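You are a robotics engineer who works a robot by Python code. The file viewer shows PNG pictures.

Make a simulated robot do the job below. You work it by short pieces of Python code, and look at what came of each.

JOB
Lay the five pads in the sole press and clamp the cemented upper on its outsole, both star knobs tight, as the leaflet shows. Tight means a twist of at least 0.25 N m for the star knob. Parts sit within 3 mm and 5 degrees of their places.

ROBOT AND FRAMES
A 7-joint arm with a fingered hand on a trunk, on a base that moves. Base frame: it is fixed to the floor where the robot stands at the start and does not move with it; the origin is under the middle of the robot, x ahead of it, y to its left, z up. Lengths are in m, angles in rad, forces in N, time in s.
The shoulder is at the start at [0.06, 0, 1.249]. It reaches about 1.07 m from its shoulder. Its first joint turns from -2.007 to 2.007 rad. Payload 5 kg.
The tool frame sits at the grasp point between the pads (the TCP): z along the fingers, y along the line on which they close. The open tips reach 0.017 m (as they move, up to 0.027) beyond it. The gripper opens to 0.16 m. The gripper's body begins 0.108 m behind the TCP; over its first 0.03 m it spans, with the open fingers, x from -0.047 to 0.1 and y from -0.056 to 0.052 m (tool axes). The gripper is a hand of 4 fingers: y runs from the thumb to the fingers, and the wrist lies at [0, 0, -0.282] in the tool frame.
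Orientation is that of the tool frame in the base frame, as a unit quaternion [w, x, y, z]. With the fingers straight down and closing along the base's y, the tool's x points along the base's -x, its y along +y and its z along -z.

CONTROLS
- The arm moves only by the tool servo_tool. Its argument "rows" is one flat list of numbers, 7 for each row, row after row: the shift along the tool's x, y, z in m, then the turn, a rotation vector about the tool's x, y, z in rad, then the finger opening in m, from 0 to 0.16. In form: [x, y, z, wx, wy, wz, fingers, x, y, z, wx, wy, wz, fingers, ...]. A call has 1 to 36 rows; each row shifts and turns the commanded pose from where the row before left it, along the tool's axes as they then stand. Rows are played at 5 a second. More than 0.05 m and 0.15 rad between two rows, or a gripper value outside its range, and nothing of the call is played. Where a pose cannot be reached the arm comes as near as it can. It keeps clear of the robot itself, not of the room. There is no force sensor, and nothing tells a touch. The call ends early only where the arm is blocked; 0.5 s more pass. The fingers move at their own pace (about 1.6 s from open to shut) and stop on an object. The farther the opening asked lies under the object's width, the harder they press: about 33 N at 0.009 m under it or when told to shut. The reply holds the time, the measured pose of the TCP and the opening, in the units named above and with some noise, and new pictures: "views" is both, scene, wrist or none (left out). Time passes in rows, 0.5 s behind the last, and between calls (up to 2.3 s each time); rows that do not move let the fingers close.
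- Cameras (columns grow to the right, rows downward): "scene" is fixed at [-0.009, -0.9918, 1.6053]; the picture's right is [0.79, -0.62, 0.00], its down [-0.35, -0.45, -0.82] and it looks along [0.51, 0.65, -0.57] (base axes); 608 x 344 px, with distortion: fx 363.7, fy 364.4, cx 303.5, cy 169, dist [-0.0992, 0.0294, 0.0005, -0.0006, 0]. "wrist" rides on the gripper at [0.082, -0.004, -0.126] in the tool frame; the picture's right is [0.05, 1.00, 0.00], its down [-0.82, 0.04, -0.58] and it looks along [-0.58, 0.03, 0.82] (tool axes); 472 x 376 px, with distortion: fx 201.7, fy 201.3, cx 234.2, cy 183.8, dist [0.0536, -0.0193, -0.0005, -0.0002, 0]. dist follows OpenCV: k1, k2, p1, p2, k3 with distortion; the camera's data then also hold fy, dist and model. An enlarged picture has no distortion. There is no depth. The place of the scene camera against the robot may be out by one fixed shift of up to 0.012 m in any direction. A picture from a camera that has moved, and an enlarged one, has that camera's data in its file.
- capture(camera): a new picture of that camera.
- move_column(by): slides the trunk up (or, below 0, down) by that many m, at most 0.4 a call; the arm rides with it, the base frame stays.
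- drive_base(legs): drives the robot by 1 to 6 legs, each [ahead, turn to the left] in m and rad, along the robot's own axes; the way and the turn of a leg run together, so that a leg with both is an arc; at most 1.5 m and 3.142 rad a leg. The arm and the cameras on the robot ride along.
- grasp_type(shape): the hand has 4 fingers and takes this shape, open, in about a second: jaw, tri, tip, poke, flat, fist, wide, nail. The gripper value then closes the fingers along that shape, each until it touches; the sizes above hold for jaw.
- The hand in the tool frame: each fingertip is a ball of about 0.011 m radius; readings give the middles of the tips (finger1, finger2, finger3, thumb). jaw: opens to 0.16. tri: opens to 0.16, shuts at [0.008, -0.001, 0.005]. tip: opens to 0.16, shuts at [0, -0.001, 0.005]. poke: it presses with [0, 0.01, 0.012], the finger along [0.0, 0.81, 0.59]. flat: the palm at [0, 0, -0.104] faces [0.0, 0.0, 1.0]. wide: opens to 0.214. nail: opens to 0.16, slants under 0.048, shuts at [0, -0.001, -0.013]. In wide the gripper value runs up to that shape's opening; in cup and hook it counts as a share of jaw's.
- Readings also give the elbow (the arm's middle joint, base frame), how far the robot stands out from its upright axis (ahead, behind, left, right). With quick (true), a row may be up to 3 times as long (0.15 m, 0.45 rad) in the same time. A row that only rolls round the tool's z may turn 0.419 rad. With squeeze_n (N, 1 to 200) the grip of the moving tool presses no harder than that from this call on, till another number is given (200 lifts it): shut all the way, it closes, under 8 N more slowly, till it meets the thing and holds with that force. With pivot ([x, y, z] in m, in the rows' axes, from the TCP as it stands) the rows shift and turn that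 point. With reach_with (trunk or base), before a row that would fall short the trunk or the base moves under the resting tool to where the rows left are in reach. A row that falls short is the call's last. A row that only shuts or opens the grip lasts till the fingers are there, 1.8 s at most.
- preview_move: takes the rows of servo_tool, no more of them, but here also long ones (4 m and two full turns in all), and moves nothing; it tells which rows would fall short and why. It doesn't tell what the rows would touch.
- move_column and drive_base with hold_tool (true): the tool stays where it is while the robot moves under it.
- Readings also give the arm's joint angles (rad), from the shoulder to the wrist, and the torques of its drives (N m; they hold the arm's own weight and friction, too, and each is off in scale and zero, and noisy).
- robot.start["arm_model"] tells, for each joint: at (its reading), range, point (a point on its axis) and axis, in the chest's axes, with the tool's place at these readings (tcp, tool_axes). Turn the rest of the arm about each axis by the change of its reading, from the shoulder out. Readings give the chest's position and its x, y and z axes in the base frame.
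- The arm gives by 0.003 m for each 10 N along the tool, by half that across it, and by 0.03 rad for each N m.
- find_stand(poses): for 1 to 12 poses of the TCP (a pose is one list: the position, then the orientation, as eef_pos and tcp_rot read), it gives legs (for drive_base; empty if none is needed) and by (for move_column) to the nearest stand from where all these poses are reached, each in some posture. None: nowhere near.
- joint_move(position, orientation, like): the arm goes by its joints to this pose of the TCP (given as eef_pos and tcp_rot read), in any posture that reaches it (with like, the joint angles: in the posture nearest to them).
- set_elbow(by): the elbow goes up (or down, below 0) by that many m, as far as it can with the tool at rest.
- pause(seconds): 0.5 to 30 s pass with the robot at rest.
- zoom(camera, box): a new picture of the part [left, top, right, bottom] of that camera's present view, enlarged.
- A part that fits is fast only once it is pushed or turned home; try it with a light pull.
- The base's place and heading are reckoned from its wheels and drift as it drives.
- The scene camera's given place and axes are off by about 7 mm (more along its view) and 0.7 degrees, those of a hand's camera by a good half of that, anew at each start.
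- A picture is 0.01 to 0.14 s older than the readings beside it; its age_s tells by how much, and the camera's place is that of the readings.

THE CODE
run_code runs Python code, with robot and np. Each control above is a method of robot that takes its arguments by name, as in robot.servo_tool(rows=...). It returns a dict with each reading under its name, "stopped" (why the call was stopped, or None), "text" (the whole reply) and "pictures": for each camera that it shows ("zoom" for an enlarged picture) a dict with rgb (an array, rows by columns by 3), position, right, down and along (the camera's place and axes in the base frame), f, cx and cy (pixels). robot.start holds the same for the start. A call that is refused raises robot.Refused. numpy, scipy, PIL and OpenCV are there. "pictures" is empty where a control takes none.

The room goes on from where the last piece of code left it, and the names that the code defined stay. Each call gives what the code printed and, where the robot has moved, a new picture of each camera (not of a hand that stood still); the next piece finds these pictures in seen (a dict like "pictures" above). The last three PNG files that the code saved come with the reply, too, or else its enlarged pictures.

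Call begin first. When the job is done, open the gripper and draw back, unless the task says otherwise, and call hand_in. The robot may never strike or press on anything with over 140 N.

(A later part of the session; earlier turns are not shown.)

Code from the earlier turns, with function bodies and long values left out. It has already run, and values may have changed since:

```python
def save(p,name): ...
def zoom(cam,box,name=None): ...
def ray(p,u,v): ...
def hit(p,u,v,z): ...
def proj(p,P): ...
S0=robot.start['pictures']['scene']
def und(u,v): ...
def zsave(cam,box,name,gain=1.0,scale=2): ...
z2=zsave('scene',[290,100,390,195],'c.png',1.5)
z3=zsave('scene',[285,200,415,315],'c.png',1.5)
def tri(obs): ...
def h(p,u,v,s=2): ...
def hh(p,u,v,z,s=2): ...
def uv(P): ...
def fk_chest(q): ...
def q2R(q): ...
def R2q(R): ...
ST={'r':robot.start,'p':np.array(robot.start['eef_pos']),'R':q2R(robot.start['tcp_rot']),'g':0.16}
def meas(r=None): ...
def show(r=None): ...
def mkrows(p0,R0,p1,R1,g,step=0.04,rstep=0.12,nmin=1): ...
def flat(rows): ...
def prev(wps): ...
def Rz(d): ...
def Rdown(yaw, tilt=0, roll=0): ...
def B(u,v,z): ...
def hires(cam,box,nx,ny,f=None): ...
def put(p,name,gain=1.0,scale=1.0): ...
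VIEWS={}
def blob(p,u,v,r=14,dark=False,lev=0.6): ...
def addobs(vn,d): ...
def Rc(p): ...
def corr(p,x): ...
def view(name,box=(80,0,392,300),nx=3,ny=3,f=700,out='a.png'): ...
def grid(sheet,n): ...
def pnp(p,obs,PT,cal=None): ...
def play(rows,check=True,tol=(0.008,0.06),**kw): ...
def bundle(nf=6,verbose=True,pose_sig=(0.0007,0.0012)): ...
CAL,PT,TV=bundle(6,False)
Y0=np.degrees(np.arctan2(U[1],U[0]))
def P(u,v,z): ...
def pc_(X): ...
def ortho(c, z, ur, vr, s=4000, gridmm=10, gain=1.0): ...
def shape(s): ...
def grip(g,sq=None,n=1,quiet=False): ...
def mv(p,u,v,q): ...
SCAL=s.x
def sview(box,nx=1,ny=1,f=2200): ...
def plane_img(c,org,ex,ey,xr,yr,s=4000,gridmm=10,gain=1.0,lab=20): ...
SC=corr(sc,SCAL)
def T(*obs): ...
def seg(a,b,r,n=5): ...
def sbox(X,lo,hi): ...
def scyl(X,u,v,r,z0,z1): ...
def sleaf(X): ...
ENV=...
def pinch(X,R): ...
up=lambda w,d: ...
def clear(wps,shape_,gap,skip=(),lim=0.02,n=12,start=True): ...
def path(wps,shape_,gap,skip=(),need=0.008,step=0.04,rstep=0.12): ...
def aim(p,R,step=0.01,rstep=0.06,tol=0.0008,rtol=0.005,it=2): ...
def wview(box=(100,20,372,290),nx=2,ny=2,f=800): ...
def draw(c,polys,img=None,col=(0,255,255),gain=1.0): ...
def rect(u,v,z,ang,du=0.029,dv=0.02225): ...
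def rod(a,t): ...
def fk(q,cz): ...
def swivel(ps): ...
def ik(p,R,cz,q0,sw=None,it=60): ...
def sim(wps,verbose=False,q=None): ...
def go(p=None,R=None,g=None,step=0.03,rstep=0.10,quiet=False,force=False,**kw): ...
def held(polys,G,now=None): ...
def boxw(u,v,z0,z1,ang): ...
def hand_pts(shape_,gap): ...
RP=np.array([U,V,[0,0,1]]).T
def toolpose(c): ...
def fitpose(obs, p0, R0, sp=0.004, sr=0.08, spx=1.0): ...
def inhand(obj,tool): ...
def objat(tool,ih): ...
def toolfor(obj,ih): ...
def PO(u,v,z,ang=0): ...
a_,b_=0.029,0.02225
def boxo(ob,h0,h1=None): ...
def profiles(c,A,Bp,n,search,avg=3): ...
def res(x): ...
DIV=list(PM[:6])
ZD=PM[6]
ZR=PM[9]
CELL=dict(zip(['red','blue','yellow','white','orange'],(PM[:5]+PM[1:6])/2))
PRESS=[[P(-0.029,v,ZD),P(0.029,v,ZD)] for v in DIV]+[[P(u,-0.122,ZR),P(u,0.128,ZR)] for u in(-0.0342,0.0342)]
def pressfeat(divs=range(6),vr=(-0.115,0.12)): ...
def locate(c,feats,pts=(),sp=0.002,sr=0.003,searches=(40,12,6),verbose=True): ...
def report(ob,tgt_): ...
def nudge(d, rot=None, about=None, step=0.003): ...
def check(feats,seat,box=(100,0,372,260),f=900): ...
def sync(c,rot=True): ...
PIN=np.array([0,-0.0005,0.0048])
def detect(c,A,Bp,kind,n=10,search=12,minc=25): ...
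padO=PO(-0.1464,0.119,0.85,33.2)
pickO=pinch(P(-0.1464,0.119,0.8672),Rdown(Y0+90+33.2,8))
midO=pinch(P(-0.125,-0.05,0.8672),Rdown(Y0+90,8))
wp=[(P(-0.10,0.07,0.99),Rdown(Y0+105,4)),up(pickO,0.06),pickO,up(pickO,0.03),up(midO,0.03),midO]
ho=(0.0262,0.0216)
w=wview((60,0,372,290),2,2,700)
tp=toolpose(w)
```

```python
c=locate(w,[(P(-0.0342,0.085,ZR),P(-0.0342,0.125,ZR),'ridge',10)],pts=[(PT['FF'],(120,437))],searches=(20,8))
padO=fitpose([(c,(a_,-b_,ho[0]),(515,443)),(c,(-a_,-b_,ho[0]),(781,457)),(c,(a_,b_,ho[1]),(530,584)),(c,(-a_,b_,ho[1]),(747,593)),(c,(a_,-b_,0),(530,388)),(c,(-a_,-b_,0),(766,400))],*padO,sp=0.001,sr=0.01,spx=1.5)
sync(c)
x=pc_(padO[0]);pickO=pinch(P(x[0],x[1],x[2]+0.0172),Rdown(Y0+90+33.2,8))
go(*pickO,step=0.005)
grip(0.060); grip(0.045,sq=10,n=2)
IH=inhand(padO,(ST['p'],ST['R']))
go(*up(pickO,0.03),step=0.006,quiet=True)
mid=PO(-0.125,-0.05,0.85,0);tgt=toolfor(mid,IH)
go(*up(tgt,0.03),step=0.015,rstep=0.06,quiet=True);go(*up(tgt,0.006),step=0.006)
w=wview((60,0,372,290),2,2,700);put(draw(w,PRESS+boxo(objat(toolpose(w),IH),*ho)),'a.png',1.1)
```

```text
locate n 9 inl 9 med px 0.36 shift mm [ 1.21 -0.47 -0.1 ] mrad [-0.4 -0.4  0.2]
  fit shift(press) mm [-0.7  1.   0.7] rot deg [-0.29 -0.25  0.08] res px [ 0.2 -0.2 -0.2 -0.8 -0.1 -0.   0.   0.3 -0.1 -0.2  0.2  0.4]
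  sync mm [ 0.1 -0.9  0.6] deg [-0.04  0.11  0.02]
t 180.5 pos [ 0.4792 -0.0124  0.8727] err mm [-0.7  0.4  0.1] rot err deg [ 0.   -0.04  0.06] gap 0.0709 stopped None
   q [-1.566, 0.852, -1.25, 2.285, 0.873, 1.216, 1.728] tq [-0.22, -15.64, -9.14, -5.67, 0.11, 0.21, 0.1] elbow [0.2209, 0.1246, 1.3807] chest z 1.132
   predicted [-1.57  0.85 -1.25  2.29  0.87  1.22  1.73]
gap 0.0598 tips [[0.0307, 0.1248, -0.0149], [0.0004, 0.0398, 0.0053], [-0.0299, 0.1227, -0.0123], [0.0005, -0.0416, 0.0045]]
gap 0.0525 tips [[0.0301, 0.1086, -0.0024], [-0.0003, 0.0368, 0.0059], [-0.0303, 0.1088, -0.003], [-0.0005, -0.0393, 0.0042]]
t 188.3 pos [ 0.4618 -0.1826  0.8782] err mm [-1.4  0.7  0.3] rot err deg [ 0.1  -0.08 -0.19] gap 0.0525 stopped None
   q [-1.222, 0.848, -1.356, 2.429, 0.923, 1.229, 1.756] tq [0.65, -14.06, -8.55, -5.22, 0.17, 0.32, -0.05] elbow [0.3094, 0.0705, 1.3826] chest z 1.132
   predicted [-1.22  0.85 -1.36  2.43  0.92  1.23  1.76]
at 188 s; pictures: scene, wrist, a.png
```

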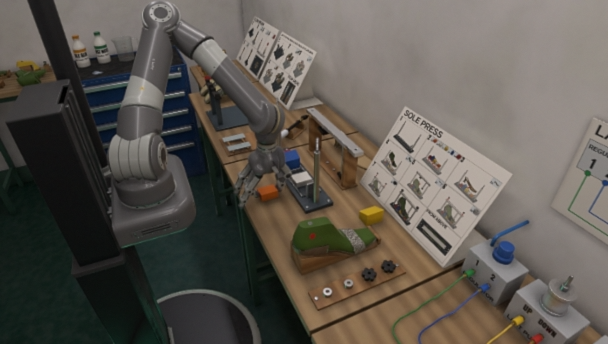

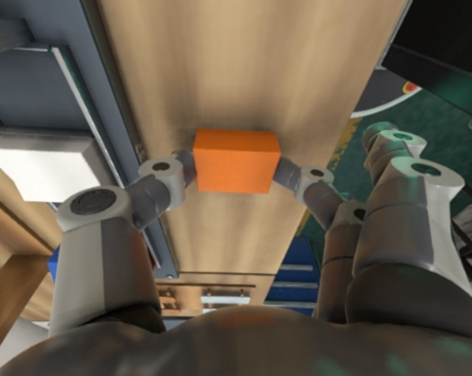

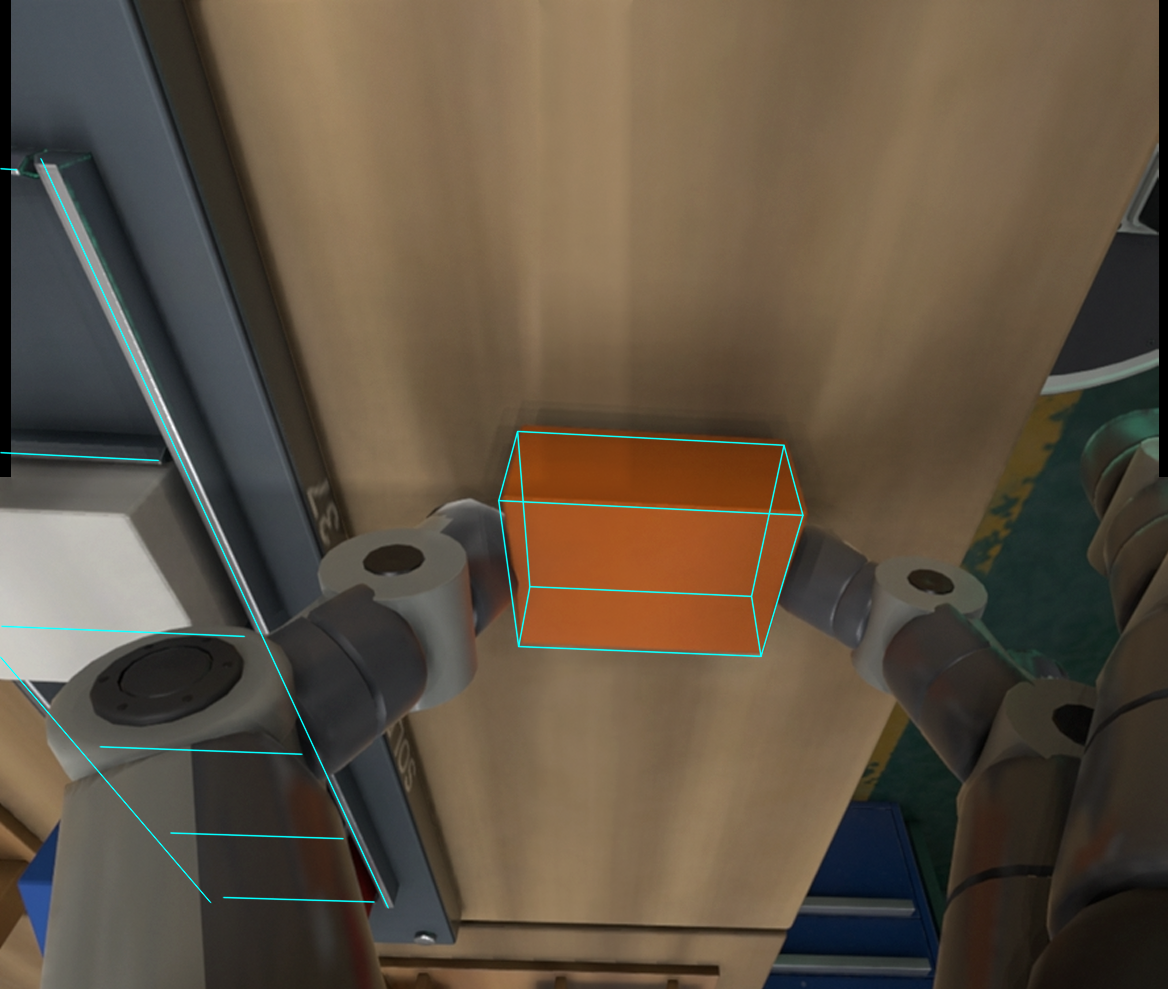

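```python
go(*up(tgt,0.0),step=0.002,quiet=True)
grip(0.060,n=2);grip(0.072)
nudge((0,0,30),step=0.008)
tl=-30
pickO=pinch(P(-0.125,-0.0505,0.8672),Rdown(Y0+90,tl));placeO=pinch(P(0,CELL['orange'],0.886),Rdown(Y0+90,tl))
wp=[up(pickO,0.035),pickO,up(pickO,0.05),(P(-0.08,-0.085,0.93),placeO[1]),up(placeO,0.03),placeO]
print(sim(wp,True));clear(wp,'tip',0.070,skip=['orange'])
go(*up(pickO,0.03),step=0.01,rstep=0.05)
w=wview((20,0,372,290),2,2,700);c=locate(w,pressfeat([5],(-0.12,-0.07)),searches=(20,8))
put(draw(c,PRESS+boxo(mid,*ho)),'a.png',1.1)
```

```text
gap 0.0595 tips [[0.0303, 0.1191, -0.0093], [0.0001, 0.0403, 0.0053], [-0.0302, 0.1195, -0.0103], [0.0004, -0.0435, 0.0039]]
gap 0.0707 tips [[0.0298, 0.1216, -0.0124], [0.0004, 0.0462, 0.0072], [-0.0301, 0.1252, -0.015], [0.0003, -0.0483, 0.0035]]
   sim [-1.68  1.31 -1.5   2.28  0.56  1.29  2.37] sw 75
   sim [-1.66  1.35 -1.42  2.28  0.66  1.24  2.38] sw 75
   sim [-1.68  1.28 -1.53  2.27  0.52  1.31  2.37] sw 74
   sim [-1.52  1.26 -1.53  2.2   0.53  1.26  2.3 ] sw 73
   sim [-1.31  1.3  -1.47  1.97  0.52  1.29  2.31] sw 74
   sim [-1.3   1.34 -1.42  1.98  0.59  1.25  2.32] sw 74
((0.15557318030685474, 4), np.float64(1.2283659131415765), array([-1.3019,  1.3359, -1.4218,  1.9777,  0.5897,  1.2471,  2.3239]))
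clear: {'table': (5.2, 'f2', 1, 1.0), 'plate': (10.0, 'f2', 5, 1.0), 'rails': (4.6, 'f2', 5, 1.0), 'stop': (16.6, 'thumb', 4, 0.73), 'white': (19.7, 'thumb', 5, 1.0)}
t 195.8 pos [ 0.4636 -0.1815  0.9026] err mm [-0.2 -0.9  1.2] rot err deg [-0.14 -0.3   0.06] gap 0.0709 stopped None
   q [-1.677, 1.314, -1.492, 2.279, 0.578, 1.281, 2.375] tq [0.4, -16.85, -12.2, -2.26, -0.95, -0.45, -0.06] elbow [0.1999, 0.21, 1.2269] chest z 1.1319
   predicted [-1.67  1.31 -1.49  2.28  0.58  1.28  2.37]
  locate n 54 inl 54 med px 0.19 shift mm [-1.97  1.19  2.38] mrad [ 1.  -0.9 -1.1]
at 196 s; pictures: scene, wrist, a.png
```

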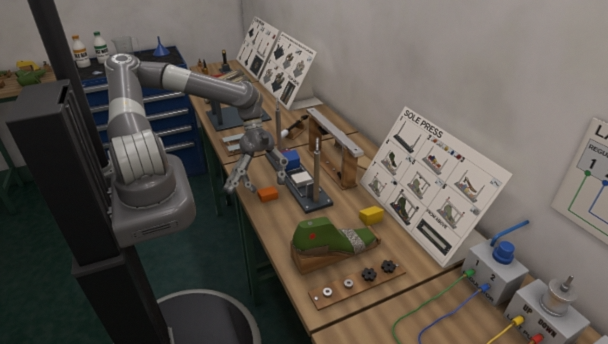

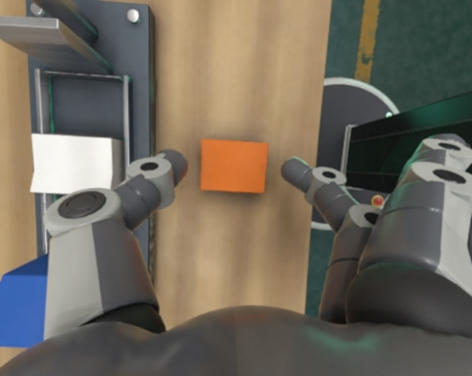

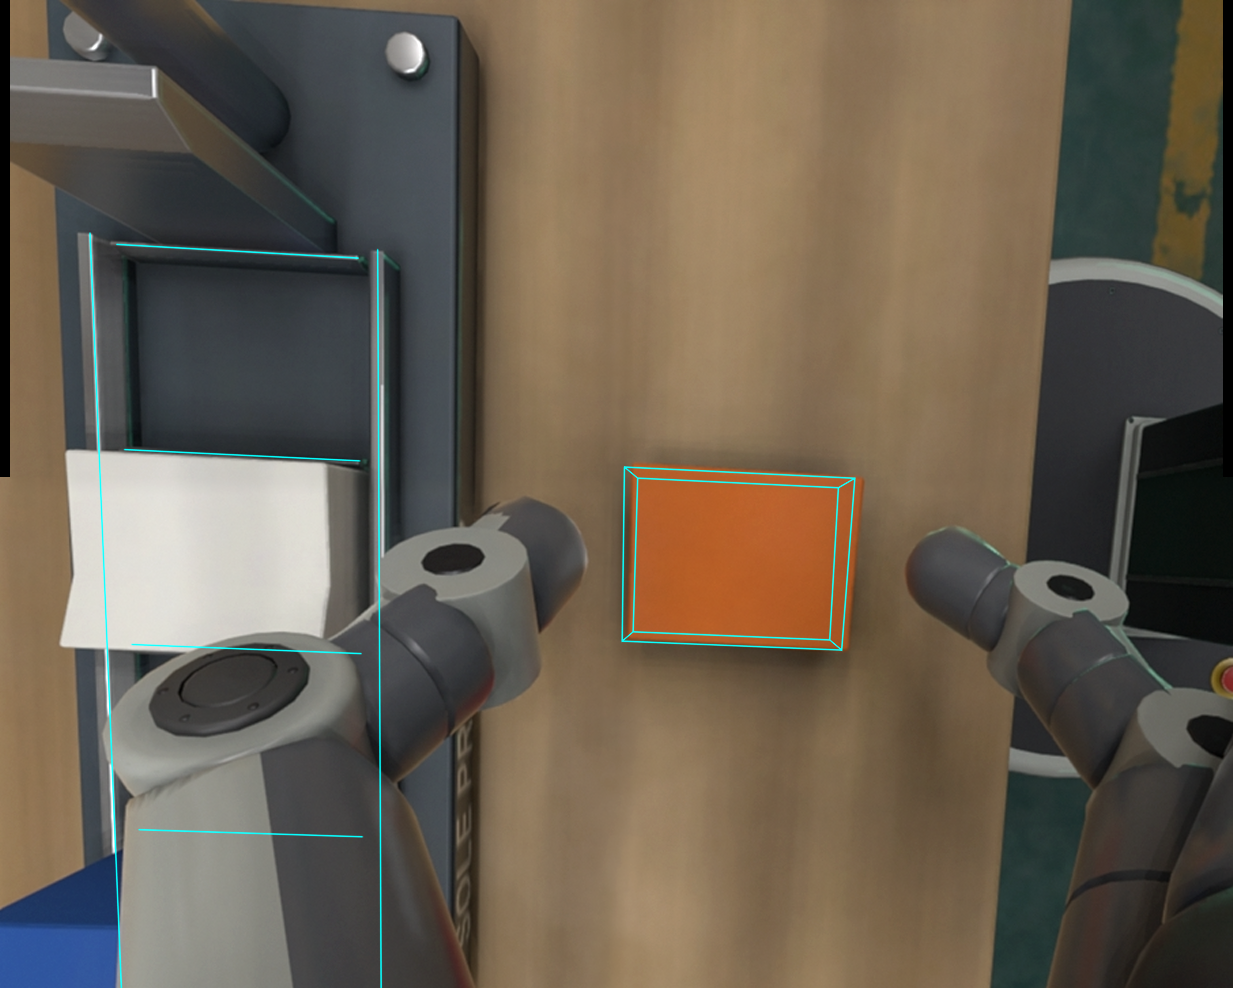

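```python
c=locate(w,[(P(-0.0342,-0.12,ZR),P(-0.0342,-0.07,ZR),'ridge',10),(P(-0.025,DIV[5],ZD),P(0.025,DIV[5],ZD),'ridge',8)],pts=[(PT['NF'],(405,53))],searches=(20,8))
padO=fitpose([(c,(a_,-b_,ho[0]),(624,463)),(c,(-a_,-b_,ho[0]),(864,478)),(c,(a_,b_,ho[1]),(624,640)),(c,(-a_,b_,ho[1]),(849,651))],*mid,sp=0.0015,sr=0.005,spx=1.5)
sync(c)
x=pc_(padO[0]);pickO=pinch(P(x[0],x[1]-0.0005,(x[2]+0.85)/2+0.0175),Rdown(Y0+90,tl))
go(*pickO,step=0.005)
grip(0.060); grip(0.045,sq=10,n=2)
IH=inhand(padO,(ST['p'],ST['R']))
go(*up(pickO,0.045),step=0.008,quiet=True)
w=wview((120,60,352,260),2,2,1000);put(draw(w,boxo(objat(toolpose(w),IH),*ho)),'a.png',1.2)
print(ST['r']['fingertips'])
```

```text
locate n 14 inl 14 med px 0.15 shift mm [-1.    0.7   0.98] mrad [ 0.6  0.5 -1.4]
  fit shift(press) mm [-0.5 -0.8  2.4] rot deg [-0.04  0.   -0.18] res px [ 2.9  0.7 -1.9 -2.2 -0.1  1.5 -1.1  0.2]
  sync mm [-0.9  0.9  1. ] deg [-0.06 -0.24 -0.17]
t 197.3 pos [ 0.4634 -0.1822  0.871 ] err mm [ 0.2 -0.9 -1.9] rot err deg [-0.13 -0.14  0.02] gap 0.0709 stopped None
   q [-1.656, 1.356, -1.426, 2.283, 0.667, 1.241, 2.379] tq [0.1, -16.88, -12.09, -1.52, -0.84, -0.56, -0.09] elbow [0.2071, 0.213, 1.2081] chest z 1.1319
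   predicted [-1.66  1.35 -1.43  2.28  0.66  1.24  2.38]
gap 0.0604 tips [[0.0295, 0.1224, -0.0115], [0.0003, 0.0397, 0.0054], [-0.0301, 0.1252, -0.015], [-0.0004, -0.0432, 0.0042]]
gap 0.053 tips [[0.03, 0.1084, -0.0029], [0.0003, 0.0369, 0.0061], [-0.0298, 0.1087, -0.0027], [0.0, -0.0391, 0.0039]]
[[0.0303, 0.096, 0.0035], [0.0003, 0.0369, 0.0061], [-0.0296, 0.0945, 0.004], [0.0, -0.0391, 0.0039]]
at 201 s; pictures: scene, wrist, a.png
```

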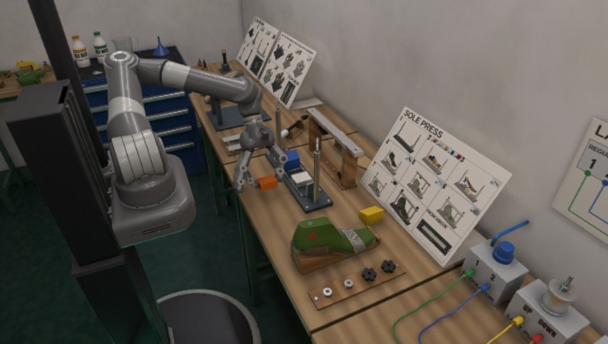

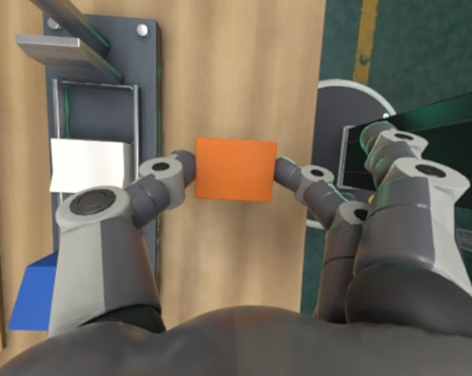

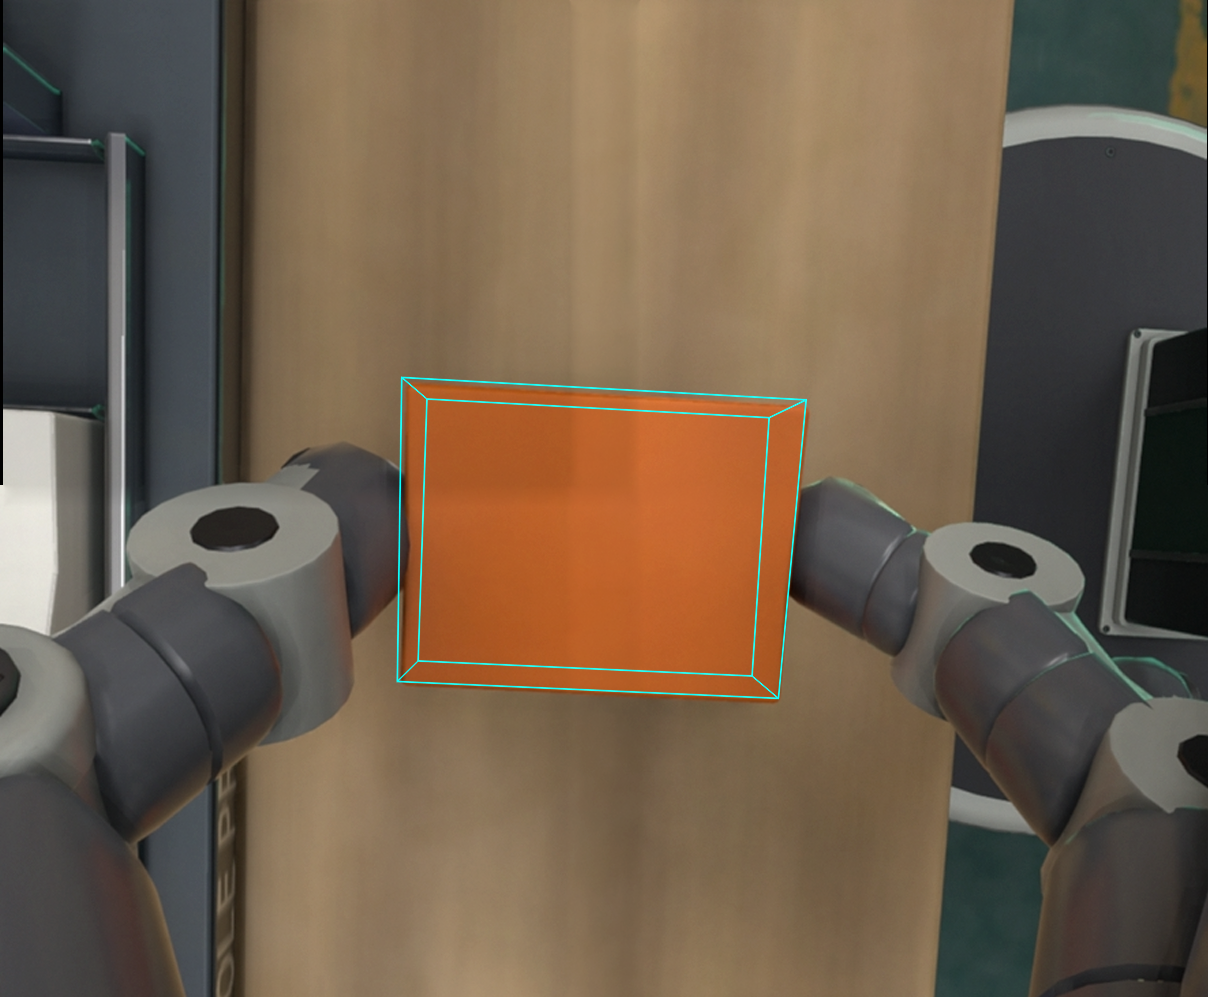

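```python
tp=toolpose(w)
ob=fitpose([(w,(a_,-b_,ho[0]),(402,379)),(w,(-a_,-b_,ho[0]),(807,403)),(w,(a_,b_,ho[1]),(400,684)),(w,(-a_,b_,ho[1]),(779,702))],*objat(tp,IH),sp=0.001,sr=0.02,spx=2)
IH=inhand(ob,tp)
seat=PO(0,CELL['orange'],0.864);tgt=toolfor(seat,IH)
sh=lambda w_,u,v,z:(w_[0]+RP@np.array([u,v,z]),w_[1])
path([sh(tgt,-0.07,0.006,0.035),sh(tgt,0,0.006,0.035)],'tip',0.055,skip=['orange'],step=0.01,rstep=0.05)
ft=pressfeat([2],(-0.12,0.02))
c,ob,e,er=check(ft,seat,box=(100,0,372,300));put(draw(c,PRESS+boxo(ob,*ho)),'a.png',1.1,0.8)
s=sview((265,155,335,210));put(draw(s,boxo(ob,*ho),gain=1.4),'b.png',scale=2)
```

```text
fit shift(press) mm [-0.3  0.4  0.1] rot deg [-0.24  0.06 -0.04] res px [ 0.8  1.1  0.5 -0.2 -1.7 -0.2  0.2 -1. ]
clear: {'stop': (19.1, 'thumb', 1, 0.45)}
t 204.8 pos [ 0.576  -0.2503  0.9183] err mm [-1.  -2.8 -1.1] rot err deg [-0.02  0.14 -0.08] gap 0.0527 stopped None
   q [-1.312, 1.306, -1.463, 1.97, 0.538, 1.288, 2.309] tq [-0.49, -20.41, -14.79, -3.04, -0.85, -0.72, -0.17] elbow [0.3274, 0.1495, 1.2352] chest z 1.1371
  locate n 33 inl 33 med px 0.24 shift mm [ 0.17  0.98 -0.74] mrad [ 0.6  0.1 -1.4]
  object - target: mm [ 0.25  3.8  33.45] deg [-0.1   0.04 -0.22]
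at 205 s; pictures: scene, wrist, a.png, b.png
```

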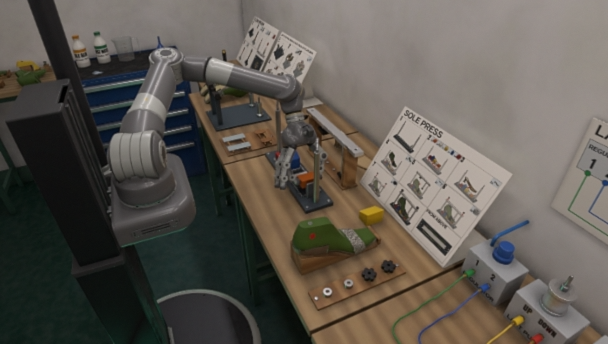

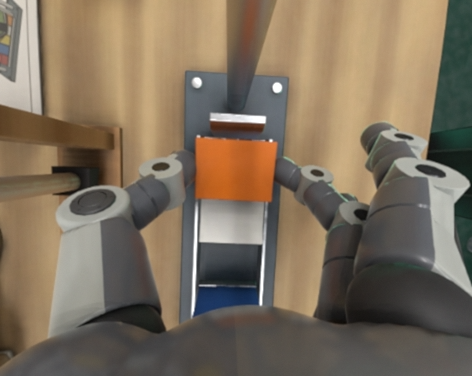

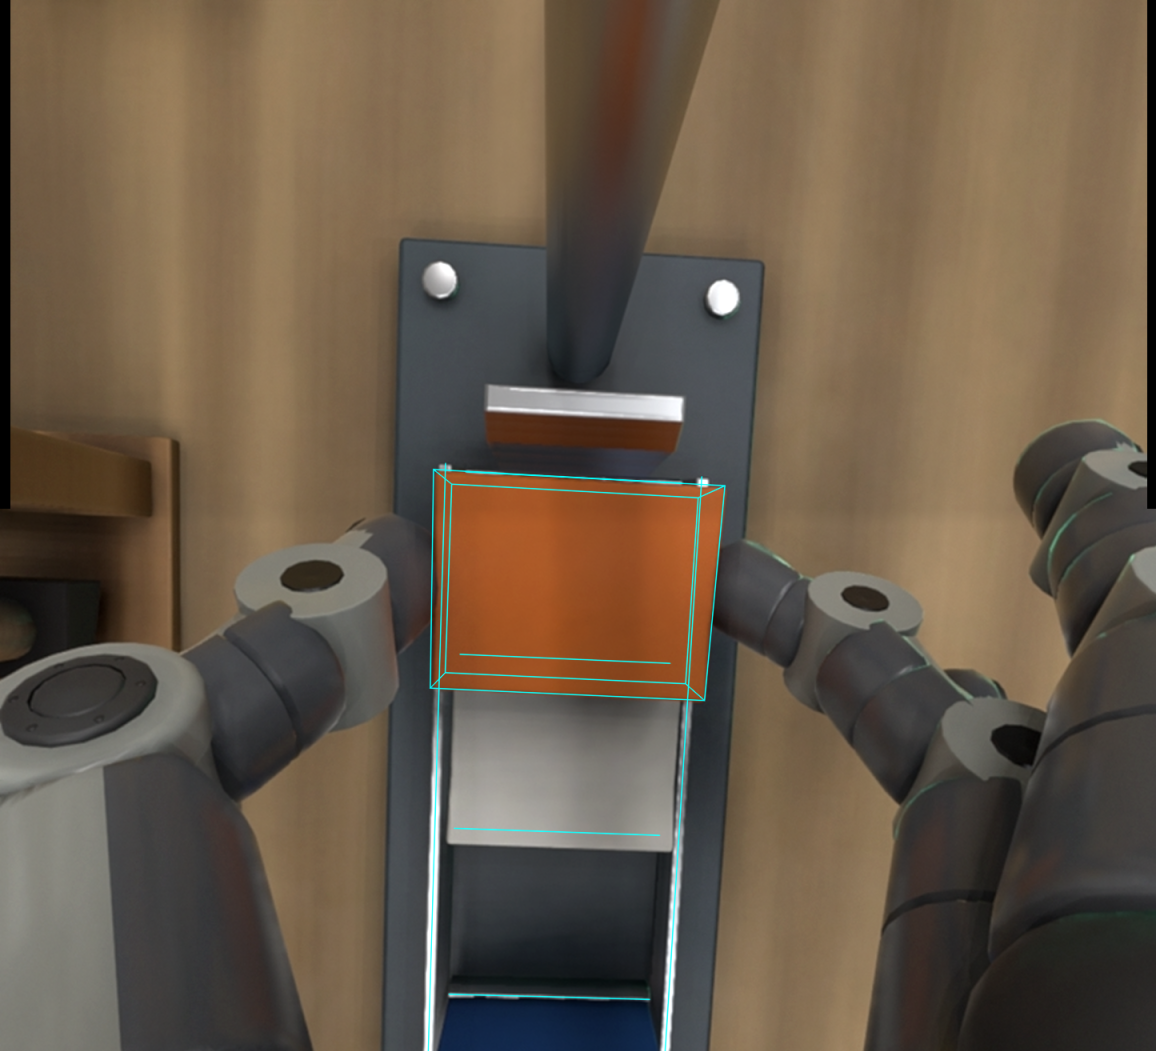

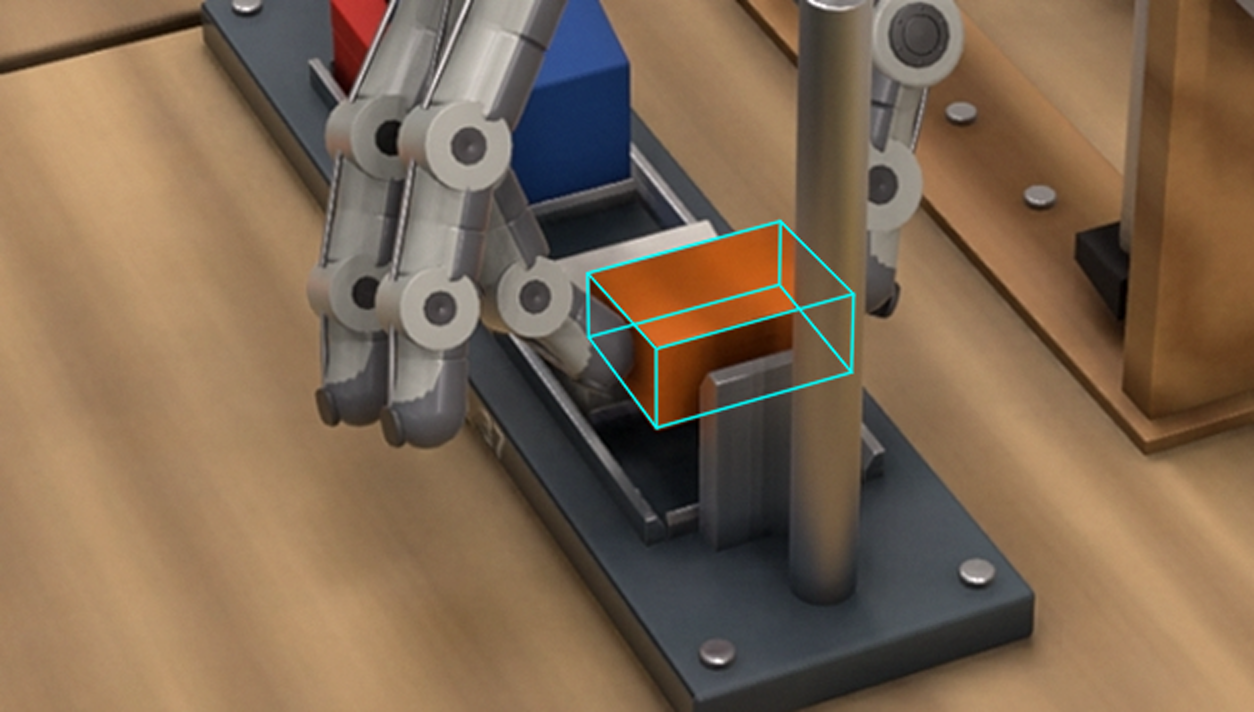

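```python
def screws(c,names):
    out=[]
    for k in names:
        X=PT[k];d=(X-c['position'])@c['along'];u,v=proj(c,X)[0];r=int(0.0047*c['f']/d*1.6+8)
        if not(r+15<u<c['rgb'].shape[1]-r-15 and r<v<c['rgb'].shape[0]-r): continue
        try:
            for i in range(2): u,v=blob(c,u,v,r=r,lev=0.45)
        except Exception: continue
        out.append((X,np.array([u,v])))
    return out
def check(feats,seat,box=(100,0,372,300),f=900,sn=()):
    w=wview(box,2,2,f);pts=screws(w,sn);c=locate(w,feats,pts=pts)
    if pts: print('  screw res',[np.round(proj(c,X)[0]-o,1) for X,o in pts])
    ob=objat(toolpose(c),IH);e,er=report(ob,seat);return c,ob,e,er
c,ob,e,er=check(ft,seat,sn=['NF','NB'])
nudge((-e[0]*1000,-e[1]*1000,-5));nudge((0,0,-14));c,ob,e,er=check(ft,seat,sn=['NF','NB'])
assert abs(e[0])<0.0015 and abs(e[1])<0.0015
nudge((-e[0]*800,-e[1]*800,-(e[2]*1000-7)));c,ob,e,er=check(ft,seat,sn=['NF','NB'])
assert abs(e[0])<0.0012 and abs(e[1])<0.0012
tp=toolpose(c);zp=(tp[0]+tp[1]@PIN)[2];print('pinch z',zp)
nudge((-e[0]*500,-e[1]*500,-(zp-0.8848)*1000));c,ob,e,er=check(ft,seat,sn=['NF','NB']);show()
put(draw(c,PRESS+boxo(ob,*ho)),'a.png',1.2,0.7)
grip(0.060,n=2);grip(0.072)
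nudge((0,3,45),step=0.008)
ENV['orange']=lambda X:sbox(X,(-0.029,-0.118,0.85),(0.029,-0.073,0.891))
w=wview((60,0,412,290),3,2,800);c=locate(w,ft,pts=screws(w,['NF','NB']));sync(c)
put(draw(c,PRESS+boxo(seat,*ho)[1:2]),'b.png',1.1,0.7)
```

```text
locate n 32 inl 32 med px 0.23 shift mm [ 0.18  0.81 -0.66] mrad [ 0.9  0.1 -1.2]
  screw res [array([-0.3, -0.2]), array([ 0.3, -0. ])]
  object - target: mm [ 0.25  3.69 33.53] deg [-0.08  0.05 -0.22]
  locate n 27 inl 21 med px 0.23 shift mm [-0.33 -0.46 -0.51] mrad [-0.3  0.2 -1.4]
  screw res [array([ 0.1, -0. ]), array([-0.,  0.])]
  object - target: mm [ 0.41  0.78 14.69] deg [-0.01 -0.04 -0.12]
  locate n 27 inl 22 med px 0.21 shift mm [-0.54 -1.07 -0.4 ] mrad [-0.5  0.5 -1.1]
  screw res [array([ 0.2, -0.2]), array([0. , 0.1])]
  object - target: mm [-0.01  0.08  6.99] deg [-0.08  0.05 -0.1 ]
pinch z 0.8872229073841175
  locate n 27 inl 21 med px 0.21 shift mm [ 0.08  0.08 -0.13] mrad [ 0.   0.4 -1.6]
  screw res [array([ 0.3, -0.2]), array([0. , 0.2])]
  object - target: mm [-0.14 -0.51  5.37] deg [-0.02  0.04 -0.15]
t 208.9 pos [ 0.5756 -0.2533  0.8898] err mm [ 0.1 -1.7 -0.5] rot err deg [ 0.05  0.06 -0.06] gap 0.0527 stopped None
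   q [-1.299, 1.342, -1.419, 1.979, 0.604, 1.244, 2.316] tq [-1.82, -20.09, -11.77, -4.12, 0.25, 0.37, -0.02] elbow [0.3302, 0.1556, 1.2169] chest z 1.1371
gap 0.0593 tips [[0.0305, 0.0972, 0.0028], [-0.0001, 0.04, 0.0056], [-0.0308, 0.0962, 0.0029], [0.0002, -0.042, 0.0039]]
gap 0.0711 tips [[0.0295, 0.1233, -0.0137], [-0.0002, 0.0461, 0.0056], [-0.0307, 0.1238, -0.0143], [0.0, -0.0477, 0.0042]]
  locate n 48 inl 48 med px 0.20 shift mm [ 0.12 -0.15  0.53] mrad [ 0.6  0.1 -1. ]
  sync mm [ 0.8 -0.4 -0.9] deg [ 0.01  0.01 -0.1 ]
at 213 s; pictures: scene, wrist, a.png, b.png
```

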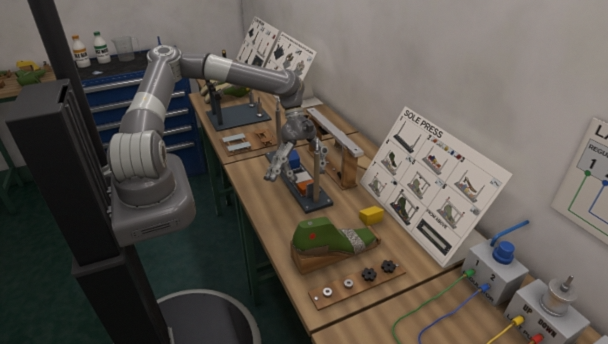

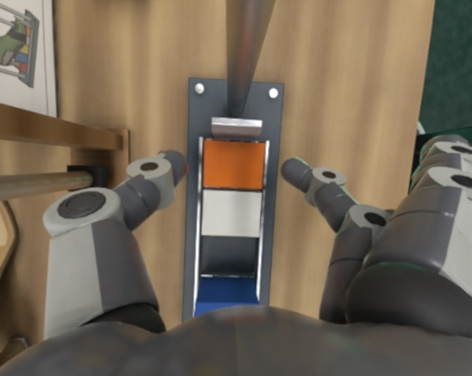

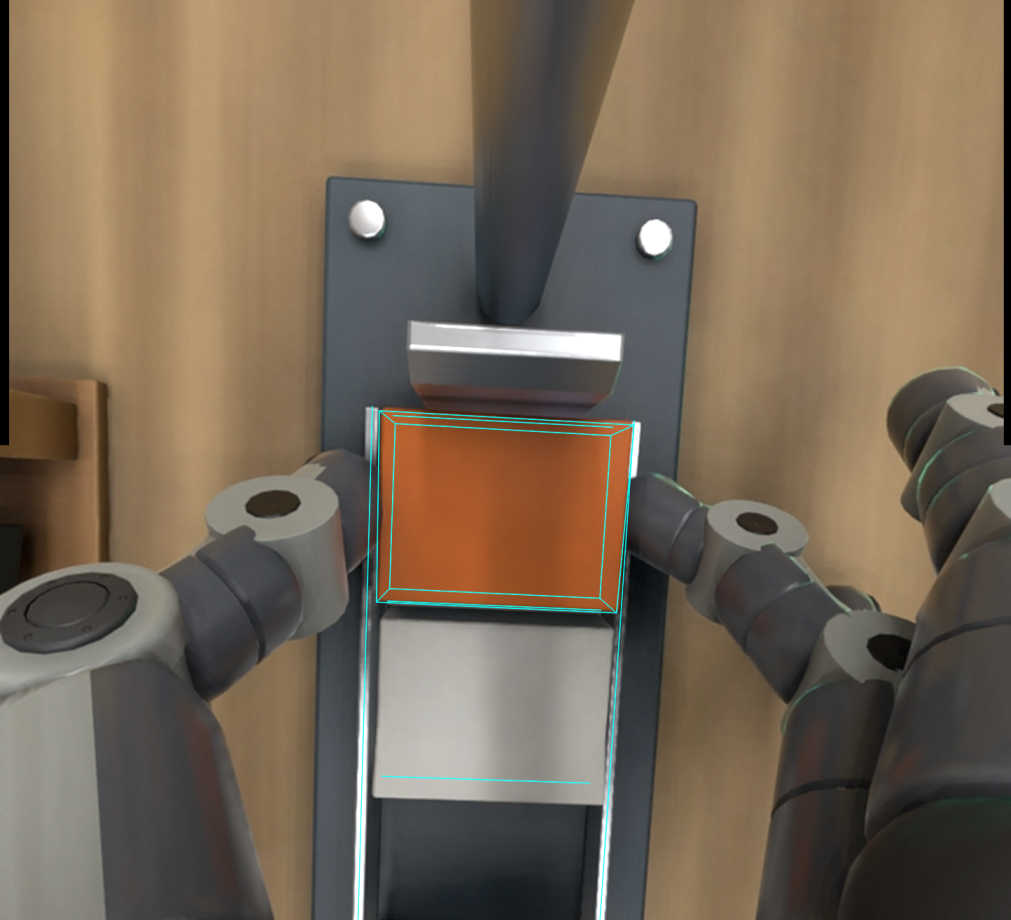

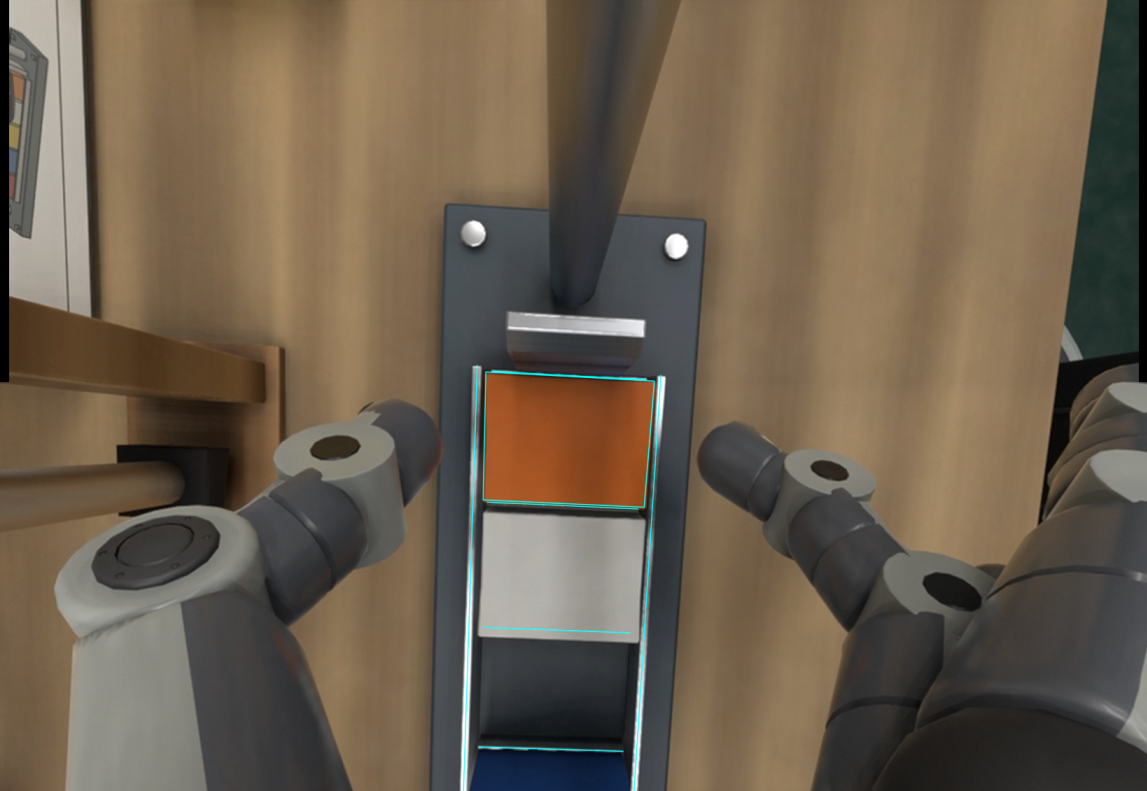

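```python
wp=[(P(-0.02,-0.07,0.99),Rdown(Y0+90,-25)),(P(-0.11,-0.05,1.05),Rdown(Y0+90,-10)),(P(-0.11,-0.12,1.15),Rdown(Y0+90,-10)),(P(0.03,-0.30,1.14),Rdown(Y0+90,-20))]
print(sim(wp,True))
path(wp,'tip',0.072,step=0.025,rstep=0.08)
p=view('v20',box=(40,0,412,300),out='a.png')
```

```text
sim [-1.39  1.16 -1.58  2.    0.4   1.4   2.26] sw 70
   sim [-1.63  0.9  -1.83  2.21  0.3   1.5   2.14] sw 58
   sim [-1.6   0.74 -2.03  2.07  0.02  1.64  2.03] sw 51
   sim [-0.83  0.74 -1.52  1.69  0.07  1.43  2.  ] sw 49
((0.3257403566285426, 1), np.float64(1.3353475789029579), array([-0.8256,  0.7351, -1.5226,  1.689 ,  0.0725,  1.4301,  1.9972]))
clear: {}
t 219.0 pos [ 0.5607 -0.4608  1.1388] err mm [ 1.3 -0.  -1.2] rot err deg [ 0.1   0.11 -0.05] gap 0.0712 stopped None
   q [-0.822, 0.744, -1.529, 1.679, 0.073, 1.449, 1.984] tq [-0.1, -16.65, -10.54, -9.19, -0.51, -0.46, 0.01] elbow [0.3537, -0.0458, 1.4174] chest z 1.1347
at 219 s; pictures: scene, wrist, a.png
```

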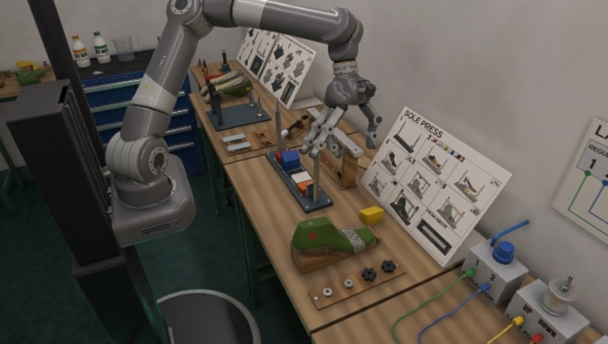

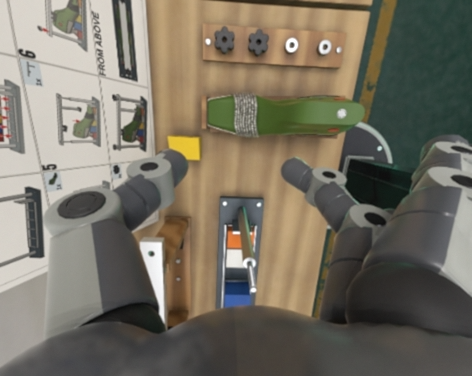

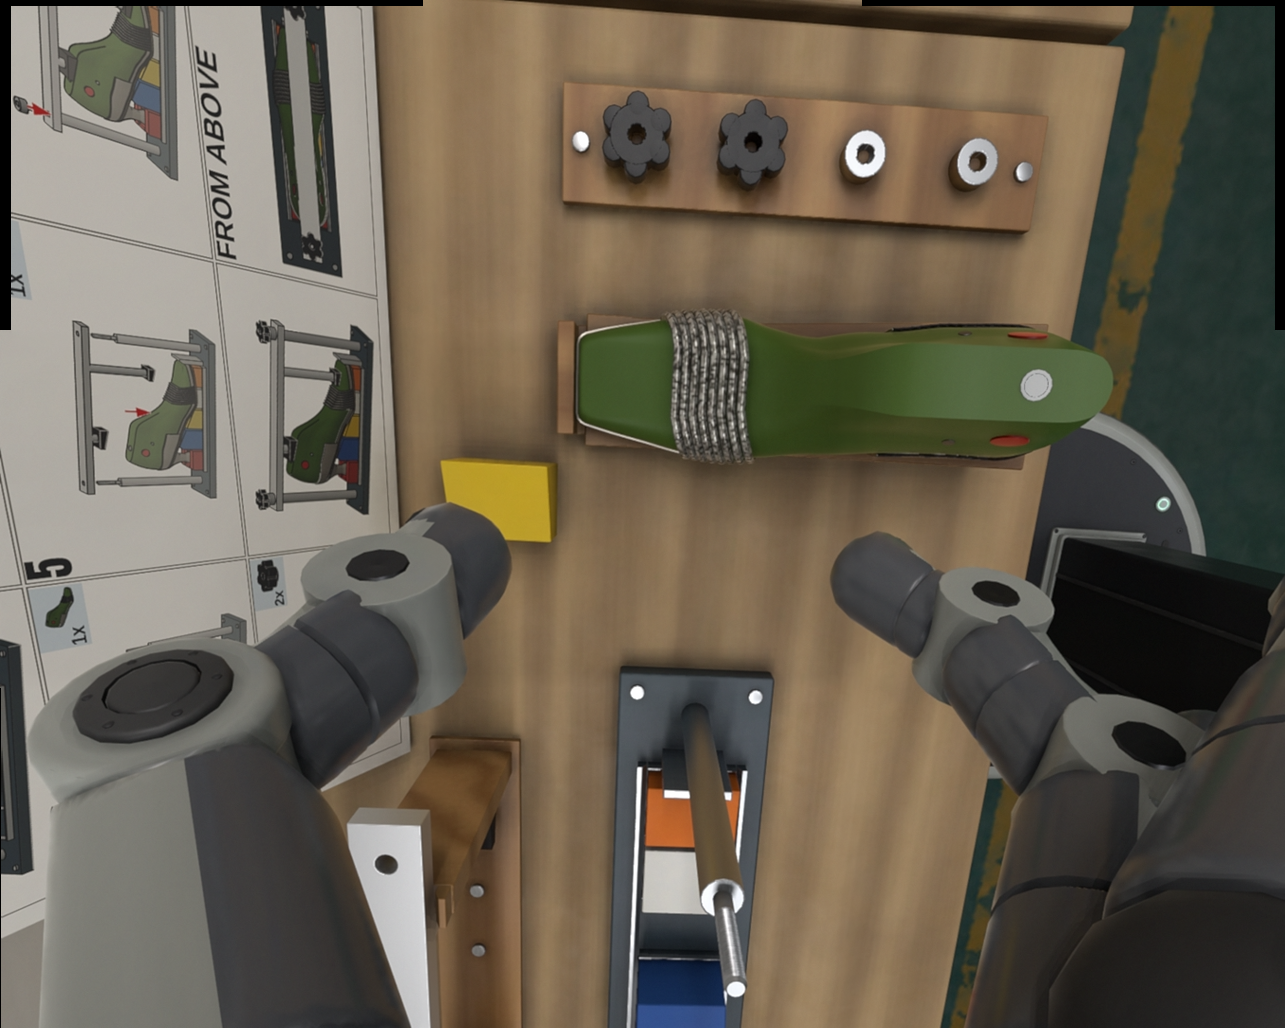

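```python
c=corr(VIEWS['v20'],CAL)
pts=screws(c,['NF','NB','S1','S2'])+[(PT['TN'],np.array(blob(c,736,988,r=14,lev=0.85))),(PT['HN'],np.array(blob(c,386,864,r=18,dark=True,lev=0.35)))]
c=locate(c,pressfeat([2],(-0.115,0.02)),pts=pts,searches=(8,5));TV['v20']=c;print([np.round(proj(c,X)[0]-o,1) for X,o in pts]);sync(c)
Z3=corr(z3,SCAL)
def s3(u,v): return h(Z3,u,v)
print('knob2',T(('v20',637,133),('v9',637,818),s3(831,386)))
print('knob1',T(('v20',752,141),('v9',567,816),s3(717,432)))
print('sp2',T(('v20',864,154),('v9',497,811),s3(595,489)))
print('sp1',T(('v20',977,162),('v9',426,810),s3(470,541)))
print('board screw back',T(('v20',581,141),('v9',671,808),s3(882,386)))
print('board screw front',T(('v20',1024,172),s3(404,582)))
print('last disc',T(('v20',1036,384),('v9',398,787),('v4',395,988),s3(368,136)))
print('red dot +v',T(('v20',1009,440),('v9',396,736),('v4',394,936),('v12',397,902)))
print('red dot -v',T(('v20',1027,335),s3(381,212)))
print('wedge corners',T(('v20',1047,325),s3(318,349)),T(('v20',1022,469),('v9',361,676),s3(252,239)))
print('wedge stop',T(('v20',559,321),s3(785,229)),T(('v20',559,433),s3(717,150)))
print('yellow n',T(('v20',441,460),('v9',797,660),(SC,1015,773)),T(('v20',549,463),('v9',720,657),(SC,916,807)))
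print('yellow fh',T(('v20',549,541),(SC,865,779)))
print('leaflet',T(('v20',409,751),(SC,866,607)),T(('v9',782,858),s3(1163,408)))
c7=TV['v7'];SF=corr(S0,SCAL)
print('leaf top L/R on plane', [np.round(pc_(hit(SF,u,v,1.10))*1000) for u,v in [(405,105.5),(513,174)]])
print('leaf pt 4',T(('v7',813,695),('v20',0,0))[1], T(('v20',49,567),h(corr(z2,SCAL),1150,452)))
print('presser',T(('v14',688,984),('v15',533,979),('v1',638,849)),T(('v14',772,957),('v15',617,964),('v1',707,829)),T(('v14',694,942),('v15',548,929),('v1',640,820)))
```

```text
locate n 49 inl 44 med px 0.22 shift mm [-0.12 -0.74  1.02] mrad [-3.1  0.4 -1.2]
[array([ 0.1, -0.7]), array([ 0.6, -0.9]), array([ 0.3, -0.2]), array([ 0.2, -0.1]), array([-0. ,  0.7]), array([ 0.3, -0.1])]
  sync mm [-0.  -0.2  0.4] deg [-0.11  0.09 -0.03]
knob2 (array([  49.9, -478.5,  874. ]), array([0.7, 1. , 0.7]))
knob1 (array([  -9.6, -478.4,  874. ]), array([0.9, 1. , 0.5]))
sp2 (array([ -69.8, -478.3,  869.1]), array([0.3, 0.2, 0.2]))
sp1 (array([-130.2, -478.7,  869.3]), array([0.3, 0.4, 0.1]))
board screw back (array([  80.3, -478.6,  859.3]), array([0.5, 0.5, 0.3]))
board screw front (array([-160.8, -478.7,  859.9]), array([0.1, 0.1]))
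last disc (array([-120.2, -358.2,  989.9]), array([0.5, 0.4, 0.3, 0.3]))
red dot +v (array([-124.9, -336.4,  966.2]), array([0.3, 0.1, 0.1, 0.4]))
red dot -v (array([-124.5, -380.4,  967.3]), array([0.1, 0.1]))
wedge corners (array([-160.5, -393.9,  913.4]), array([0.3, 0.3])) (array([-160.4, -323.3,  913.8]), array([0.8, 0.8, 0.4]))
wedge stop (array([  89.5, -387.9,  870.9]), array([0.2, 0.2])) (array([  89.2, -328.7,  871.7]), array([0.7, 0.7]))
yellow n (array([ 149.9, -310.5,  894.5]), array([0.6, 0.4, 0.4])) (array([  92.5, -310.9,  894.2]), array([2. , 1.8, 0.6]))
yellow fh (array([  93. , -266.7,  877.3]), array([0.2, 0.2]))
leaflet (array([ 189.8, -116.6,  852.5]), array([0.4, 0.4])) (array([ 190.6, -538.3,  852.9]), array([0.9, 0.9]))
leaf top L/R on plane [array([ 365.,  -88., 1100.]), array([ 366., -524., 1100.])]
leaf pt 4 [118. 118.] (array([ 276.9, -266.9, 1004.4]), array([1.1, 1.1]))
presser (array([136.6,  49.1, 990.2]), array([2.3, 3.4, 1.9])) (array([127.4,  92.6, 980.9]), array([3.2, 3.2, 0.1])) (array([130.4,  53.6, 968.5]), array([0.3, 0.6, 0.6]))
at 219 s; pictures: none, as the robot has not moved
```

```python
ENV['shoe']=lambda X:np.minimum.reduce([sbox(X,(-0.165,-0.394,0.85),(-0.045,-0.323,0.995)),sbox(X,(-0.165,-0.398,0.85),(-0.01,-0.319,0.95)),sbox(X,(-0.16,-0.398,0.85),(0.04,-0.319,0.915)),sbox(X,(-0.16,-0.394,0.85),(0.09,-0.323,0.895))])
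ENV['bridge']=lambda X:np.minimum(sbox(X,(0.129,-0.161,0.998),(0.162,0.191,1.014)),np.minimum(sbox(X,(0.128,-0.095,0.86),(0.163,-0.055,1.0)),sbox(X,(0.125,0.045,0.96),(0.165,0.098,1.0))))
padY=PO(0.1215,-0.2885,0.85,180.2);hy=(0.0273,0.0444)
pickY=pinch(P(0.1215,-0.2885,0.8695),Rdown(Y0,4));midY=pinch(P(-0.125,-0.03,0.8695),Rdown(Y0+180,4))
wp=[(P(0.0,-0.30,1.14),Rdown(Y0+180,0)),(P(0.0,-0.30,1.14),Rdown(Y0+270,0)),(P(0.05,-0.33,1.14),Rdown(Y0+360,4)),(P(0.11,-0.33,1.06),pickY[1]),up(pickY,0.07),pickY]
print(sim(wp,True));clear(wp,'tip',0.06,skip=['yellow'])
wp2=[pickY,up(pickY,0.07),(P(0.11,-0.33,1.06),pickY[1]),(P(0.03,-0.33,1.14),pickY[1]),(P(-0.1,-0.25,1.15),Rdown(Y0+270,4)),(P(-0.125,-0.03,1.15),midY[1]),midY]
print(sim(wp+wp2,True));clear(wp2,'tip',0.06,skip=['yellow'],start=False)
```

```text
sim [-0.42  0.36 -1.01  1.66 -0.14  1.55  0.46] sw 20
   sim [-0.19  0.28 -0.69  1.66 -0.26  1.52 -0.99] sw 12
   sim [ 0.09  0.35 -0.42  1.52 -0.25  1.48 -2.54] sw 9
   sim [ 0.11  0.55 -0.39  1.43 -0.13  1.35 -2.49] sw 12
   sim [ 0.06  0.66 -0.35  1.57  0.01  1.05 -2.37] sw 12
   sim [ 0.08  0.76 -0.31  1.59  0.1   0.91 -2.36] sw 12
((0.4572755843124572, 7), np.float64(0.9064434762842503), array([ 0.0799,  0.757 , -0.312 ,  1.592 ,  0.0976,  0.9064, -2.3571]))
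clear: {'table': (4.2, 'f1', 5, 1.0), 'bridge': (2.3, 'f3', 4, 0.73), 'shoe': (16.9, 'thumb', 5, 1.0)}
   sim [-0.42  0.36 -1.01  1.66 -0.14  1.55  0.46] sw 20
   sim [-0.19  0.28 -0.69  1.66 -0.26  1.52 -0.99] sw 12
   sim [ 0.09  0.35 -0.42  1.52 -0.25  1.48 -2.54] sw 9
   sim [ 0.11  0.55 -0.39  1.43 -0.13  1.35 -2.49] sw 12
   sim [ 0.06  0.66 -0.35  1.57  0.01  1.05 -2.37] sw 12
   sim [ 0.08  0.76 -0.31  1.59  0.1   0.91 -2.36] sw 12
   sim [ 0.08  0.76 -0.31  1.59  0.1   0.91 -2.36] sw 12
   sim [ 0.06  0.66 -0.35  1.57  0.01  1.05 -2.37] sw 12
   sim [ 0.11  0.55 -0.39  1.43 -0.13  1.35 -2.49] sw 12
   sim [ 0.08  0.3  -0.43  1.58 -0.25  1.45 -2.54] sw 8
   sim [-0.18 -0.09 -0.47  1.99 -0.53  1.44 -0.67] sw -3
   sim [-0.29 -0.13 -0.08  2.04 -0.45  1.55  1.32] sw -1
   sim [-0.27  0.33 -0.07  2.35 -0.09  0.62  1.55] sw 1
((0.1781189854584059, 2), np.float64(0.6224216553961448), array([-0.2699,  0.3269, -0.069 ,  2.3481, -0.0894,  0.6224,  1.5455]))
clear: {'table': (4.2, 'f1', 0, 0.0), 'bridge': (2.3, 'f3', 2, 0.27), 'shoe': (16.9, 'thumb', 0, 0.0)}
at 219 s; pictures: none, as the robot has not moved
```

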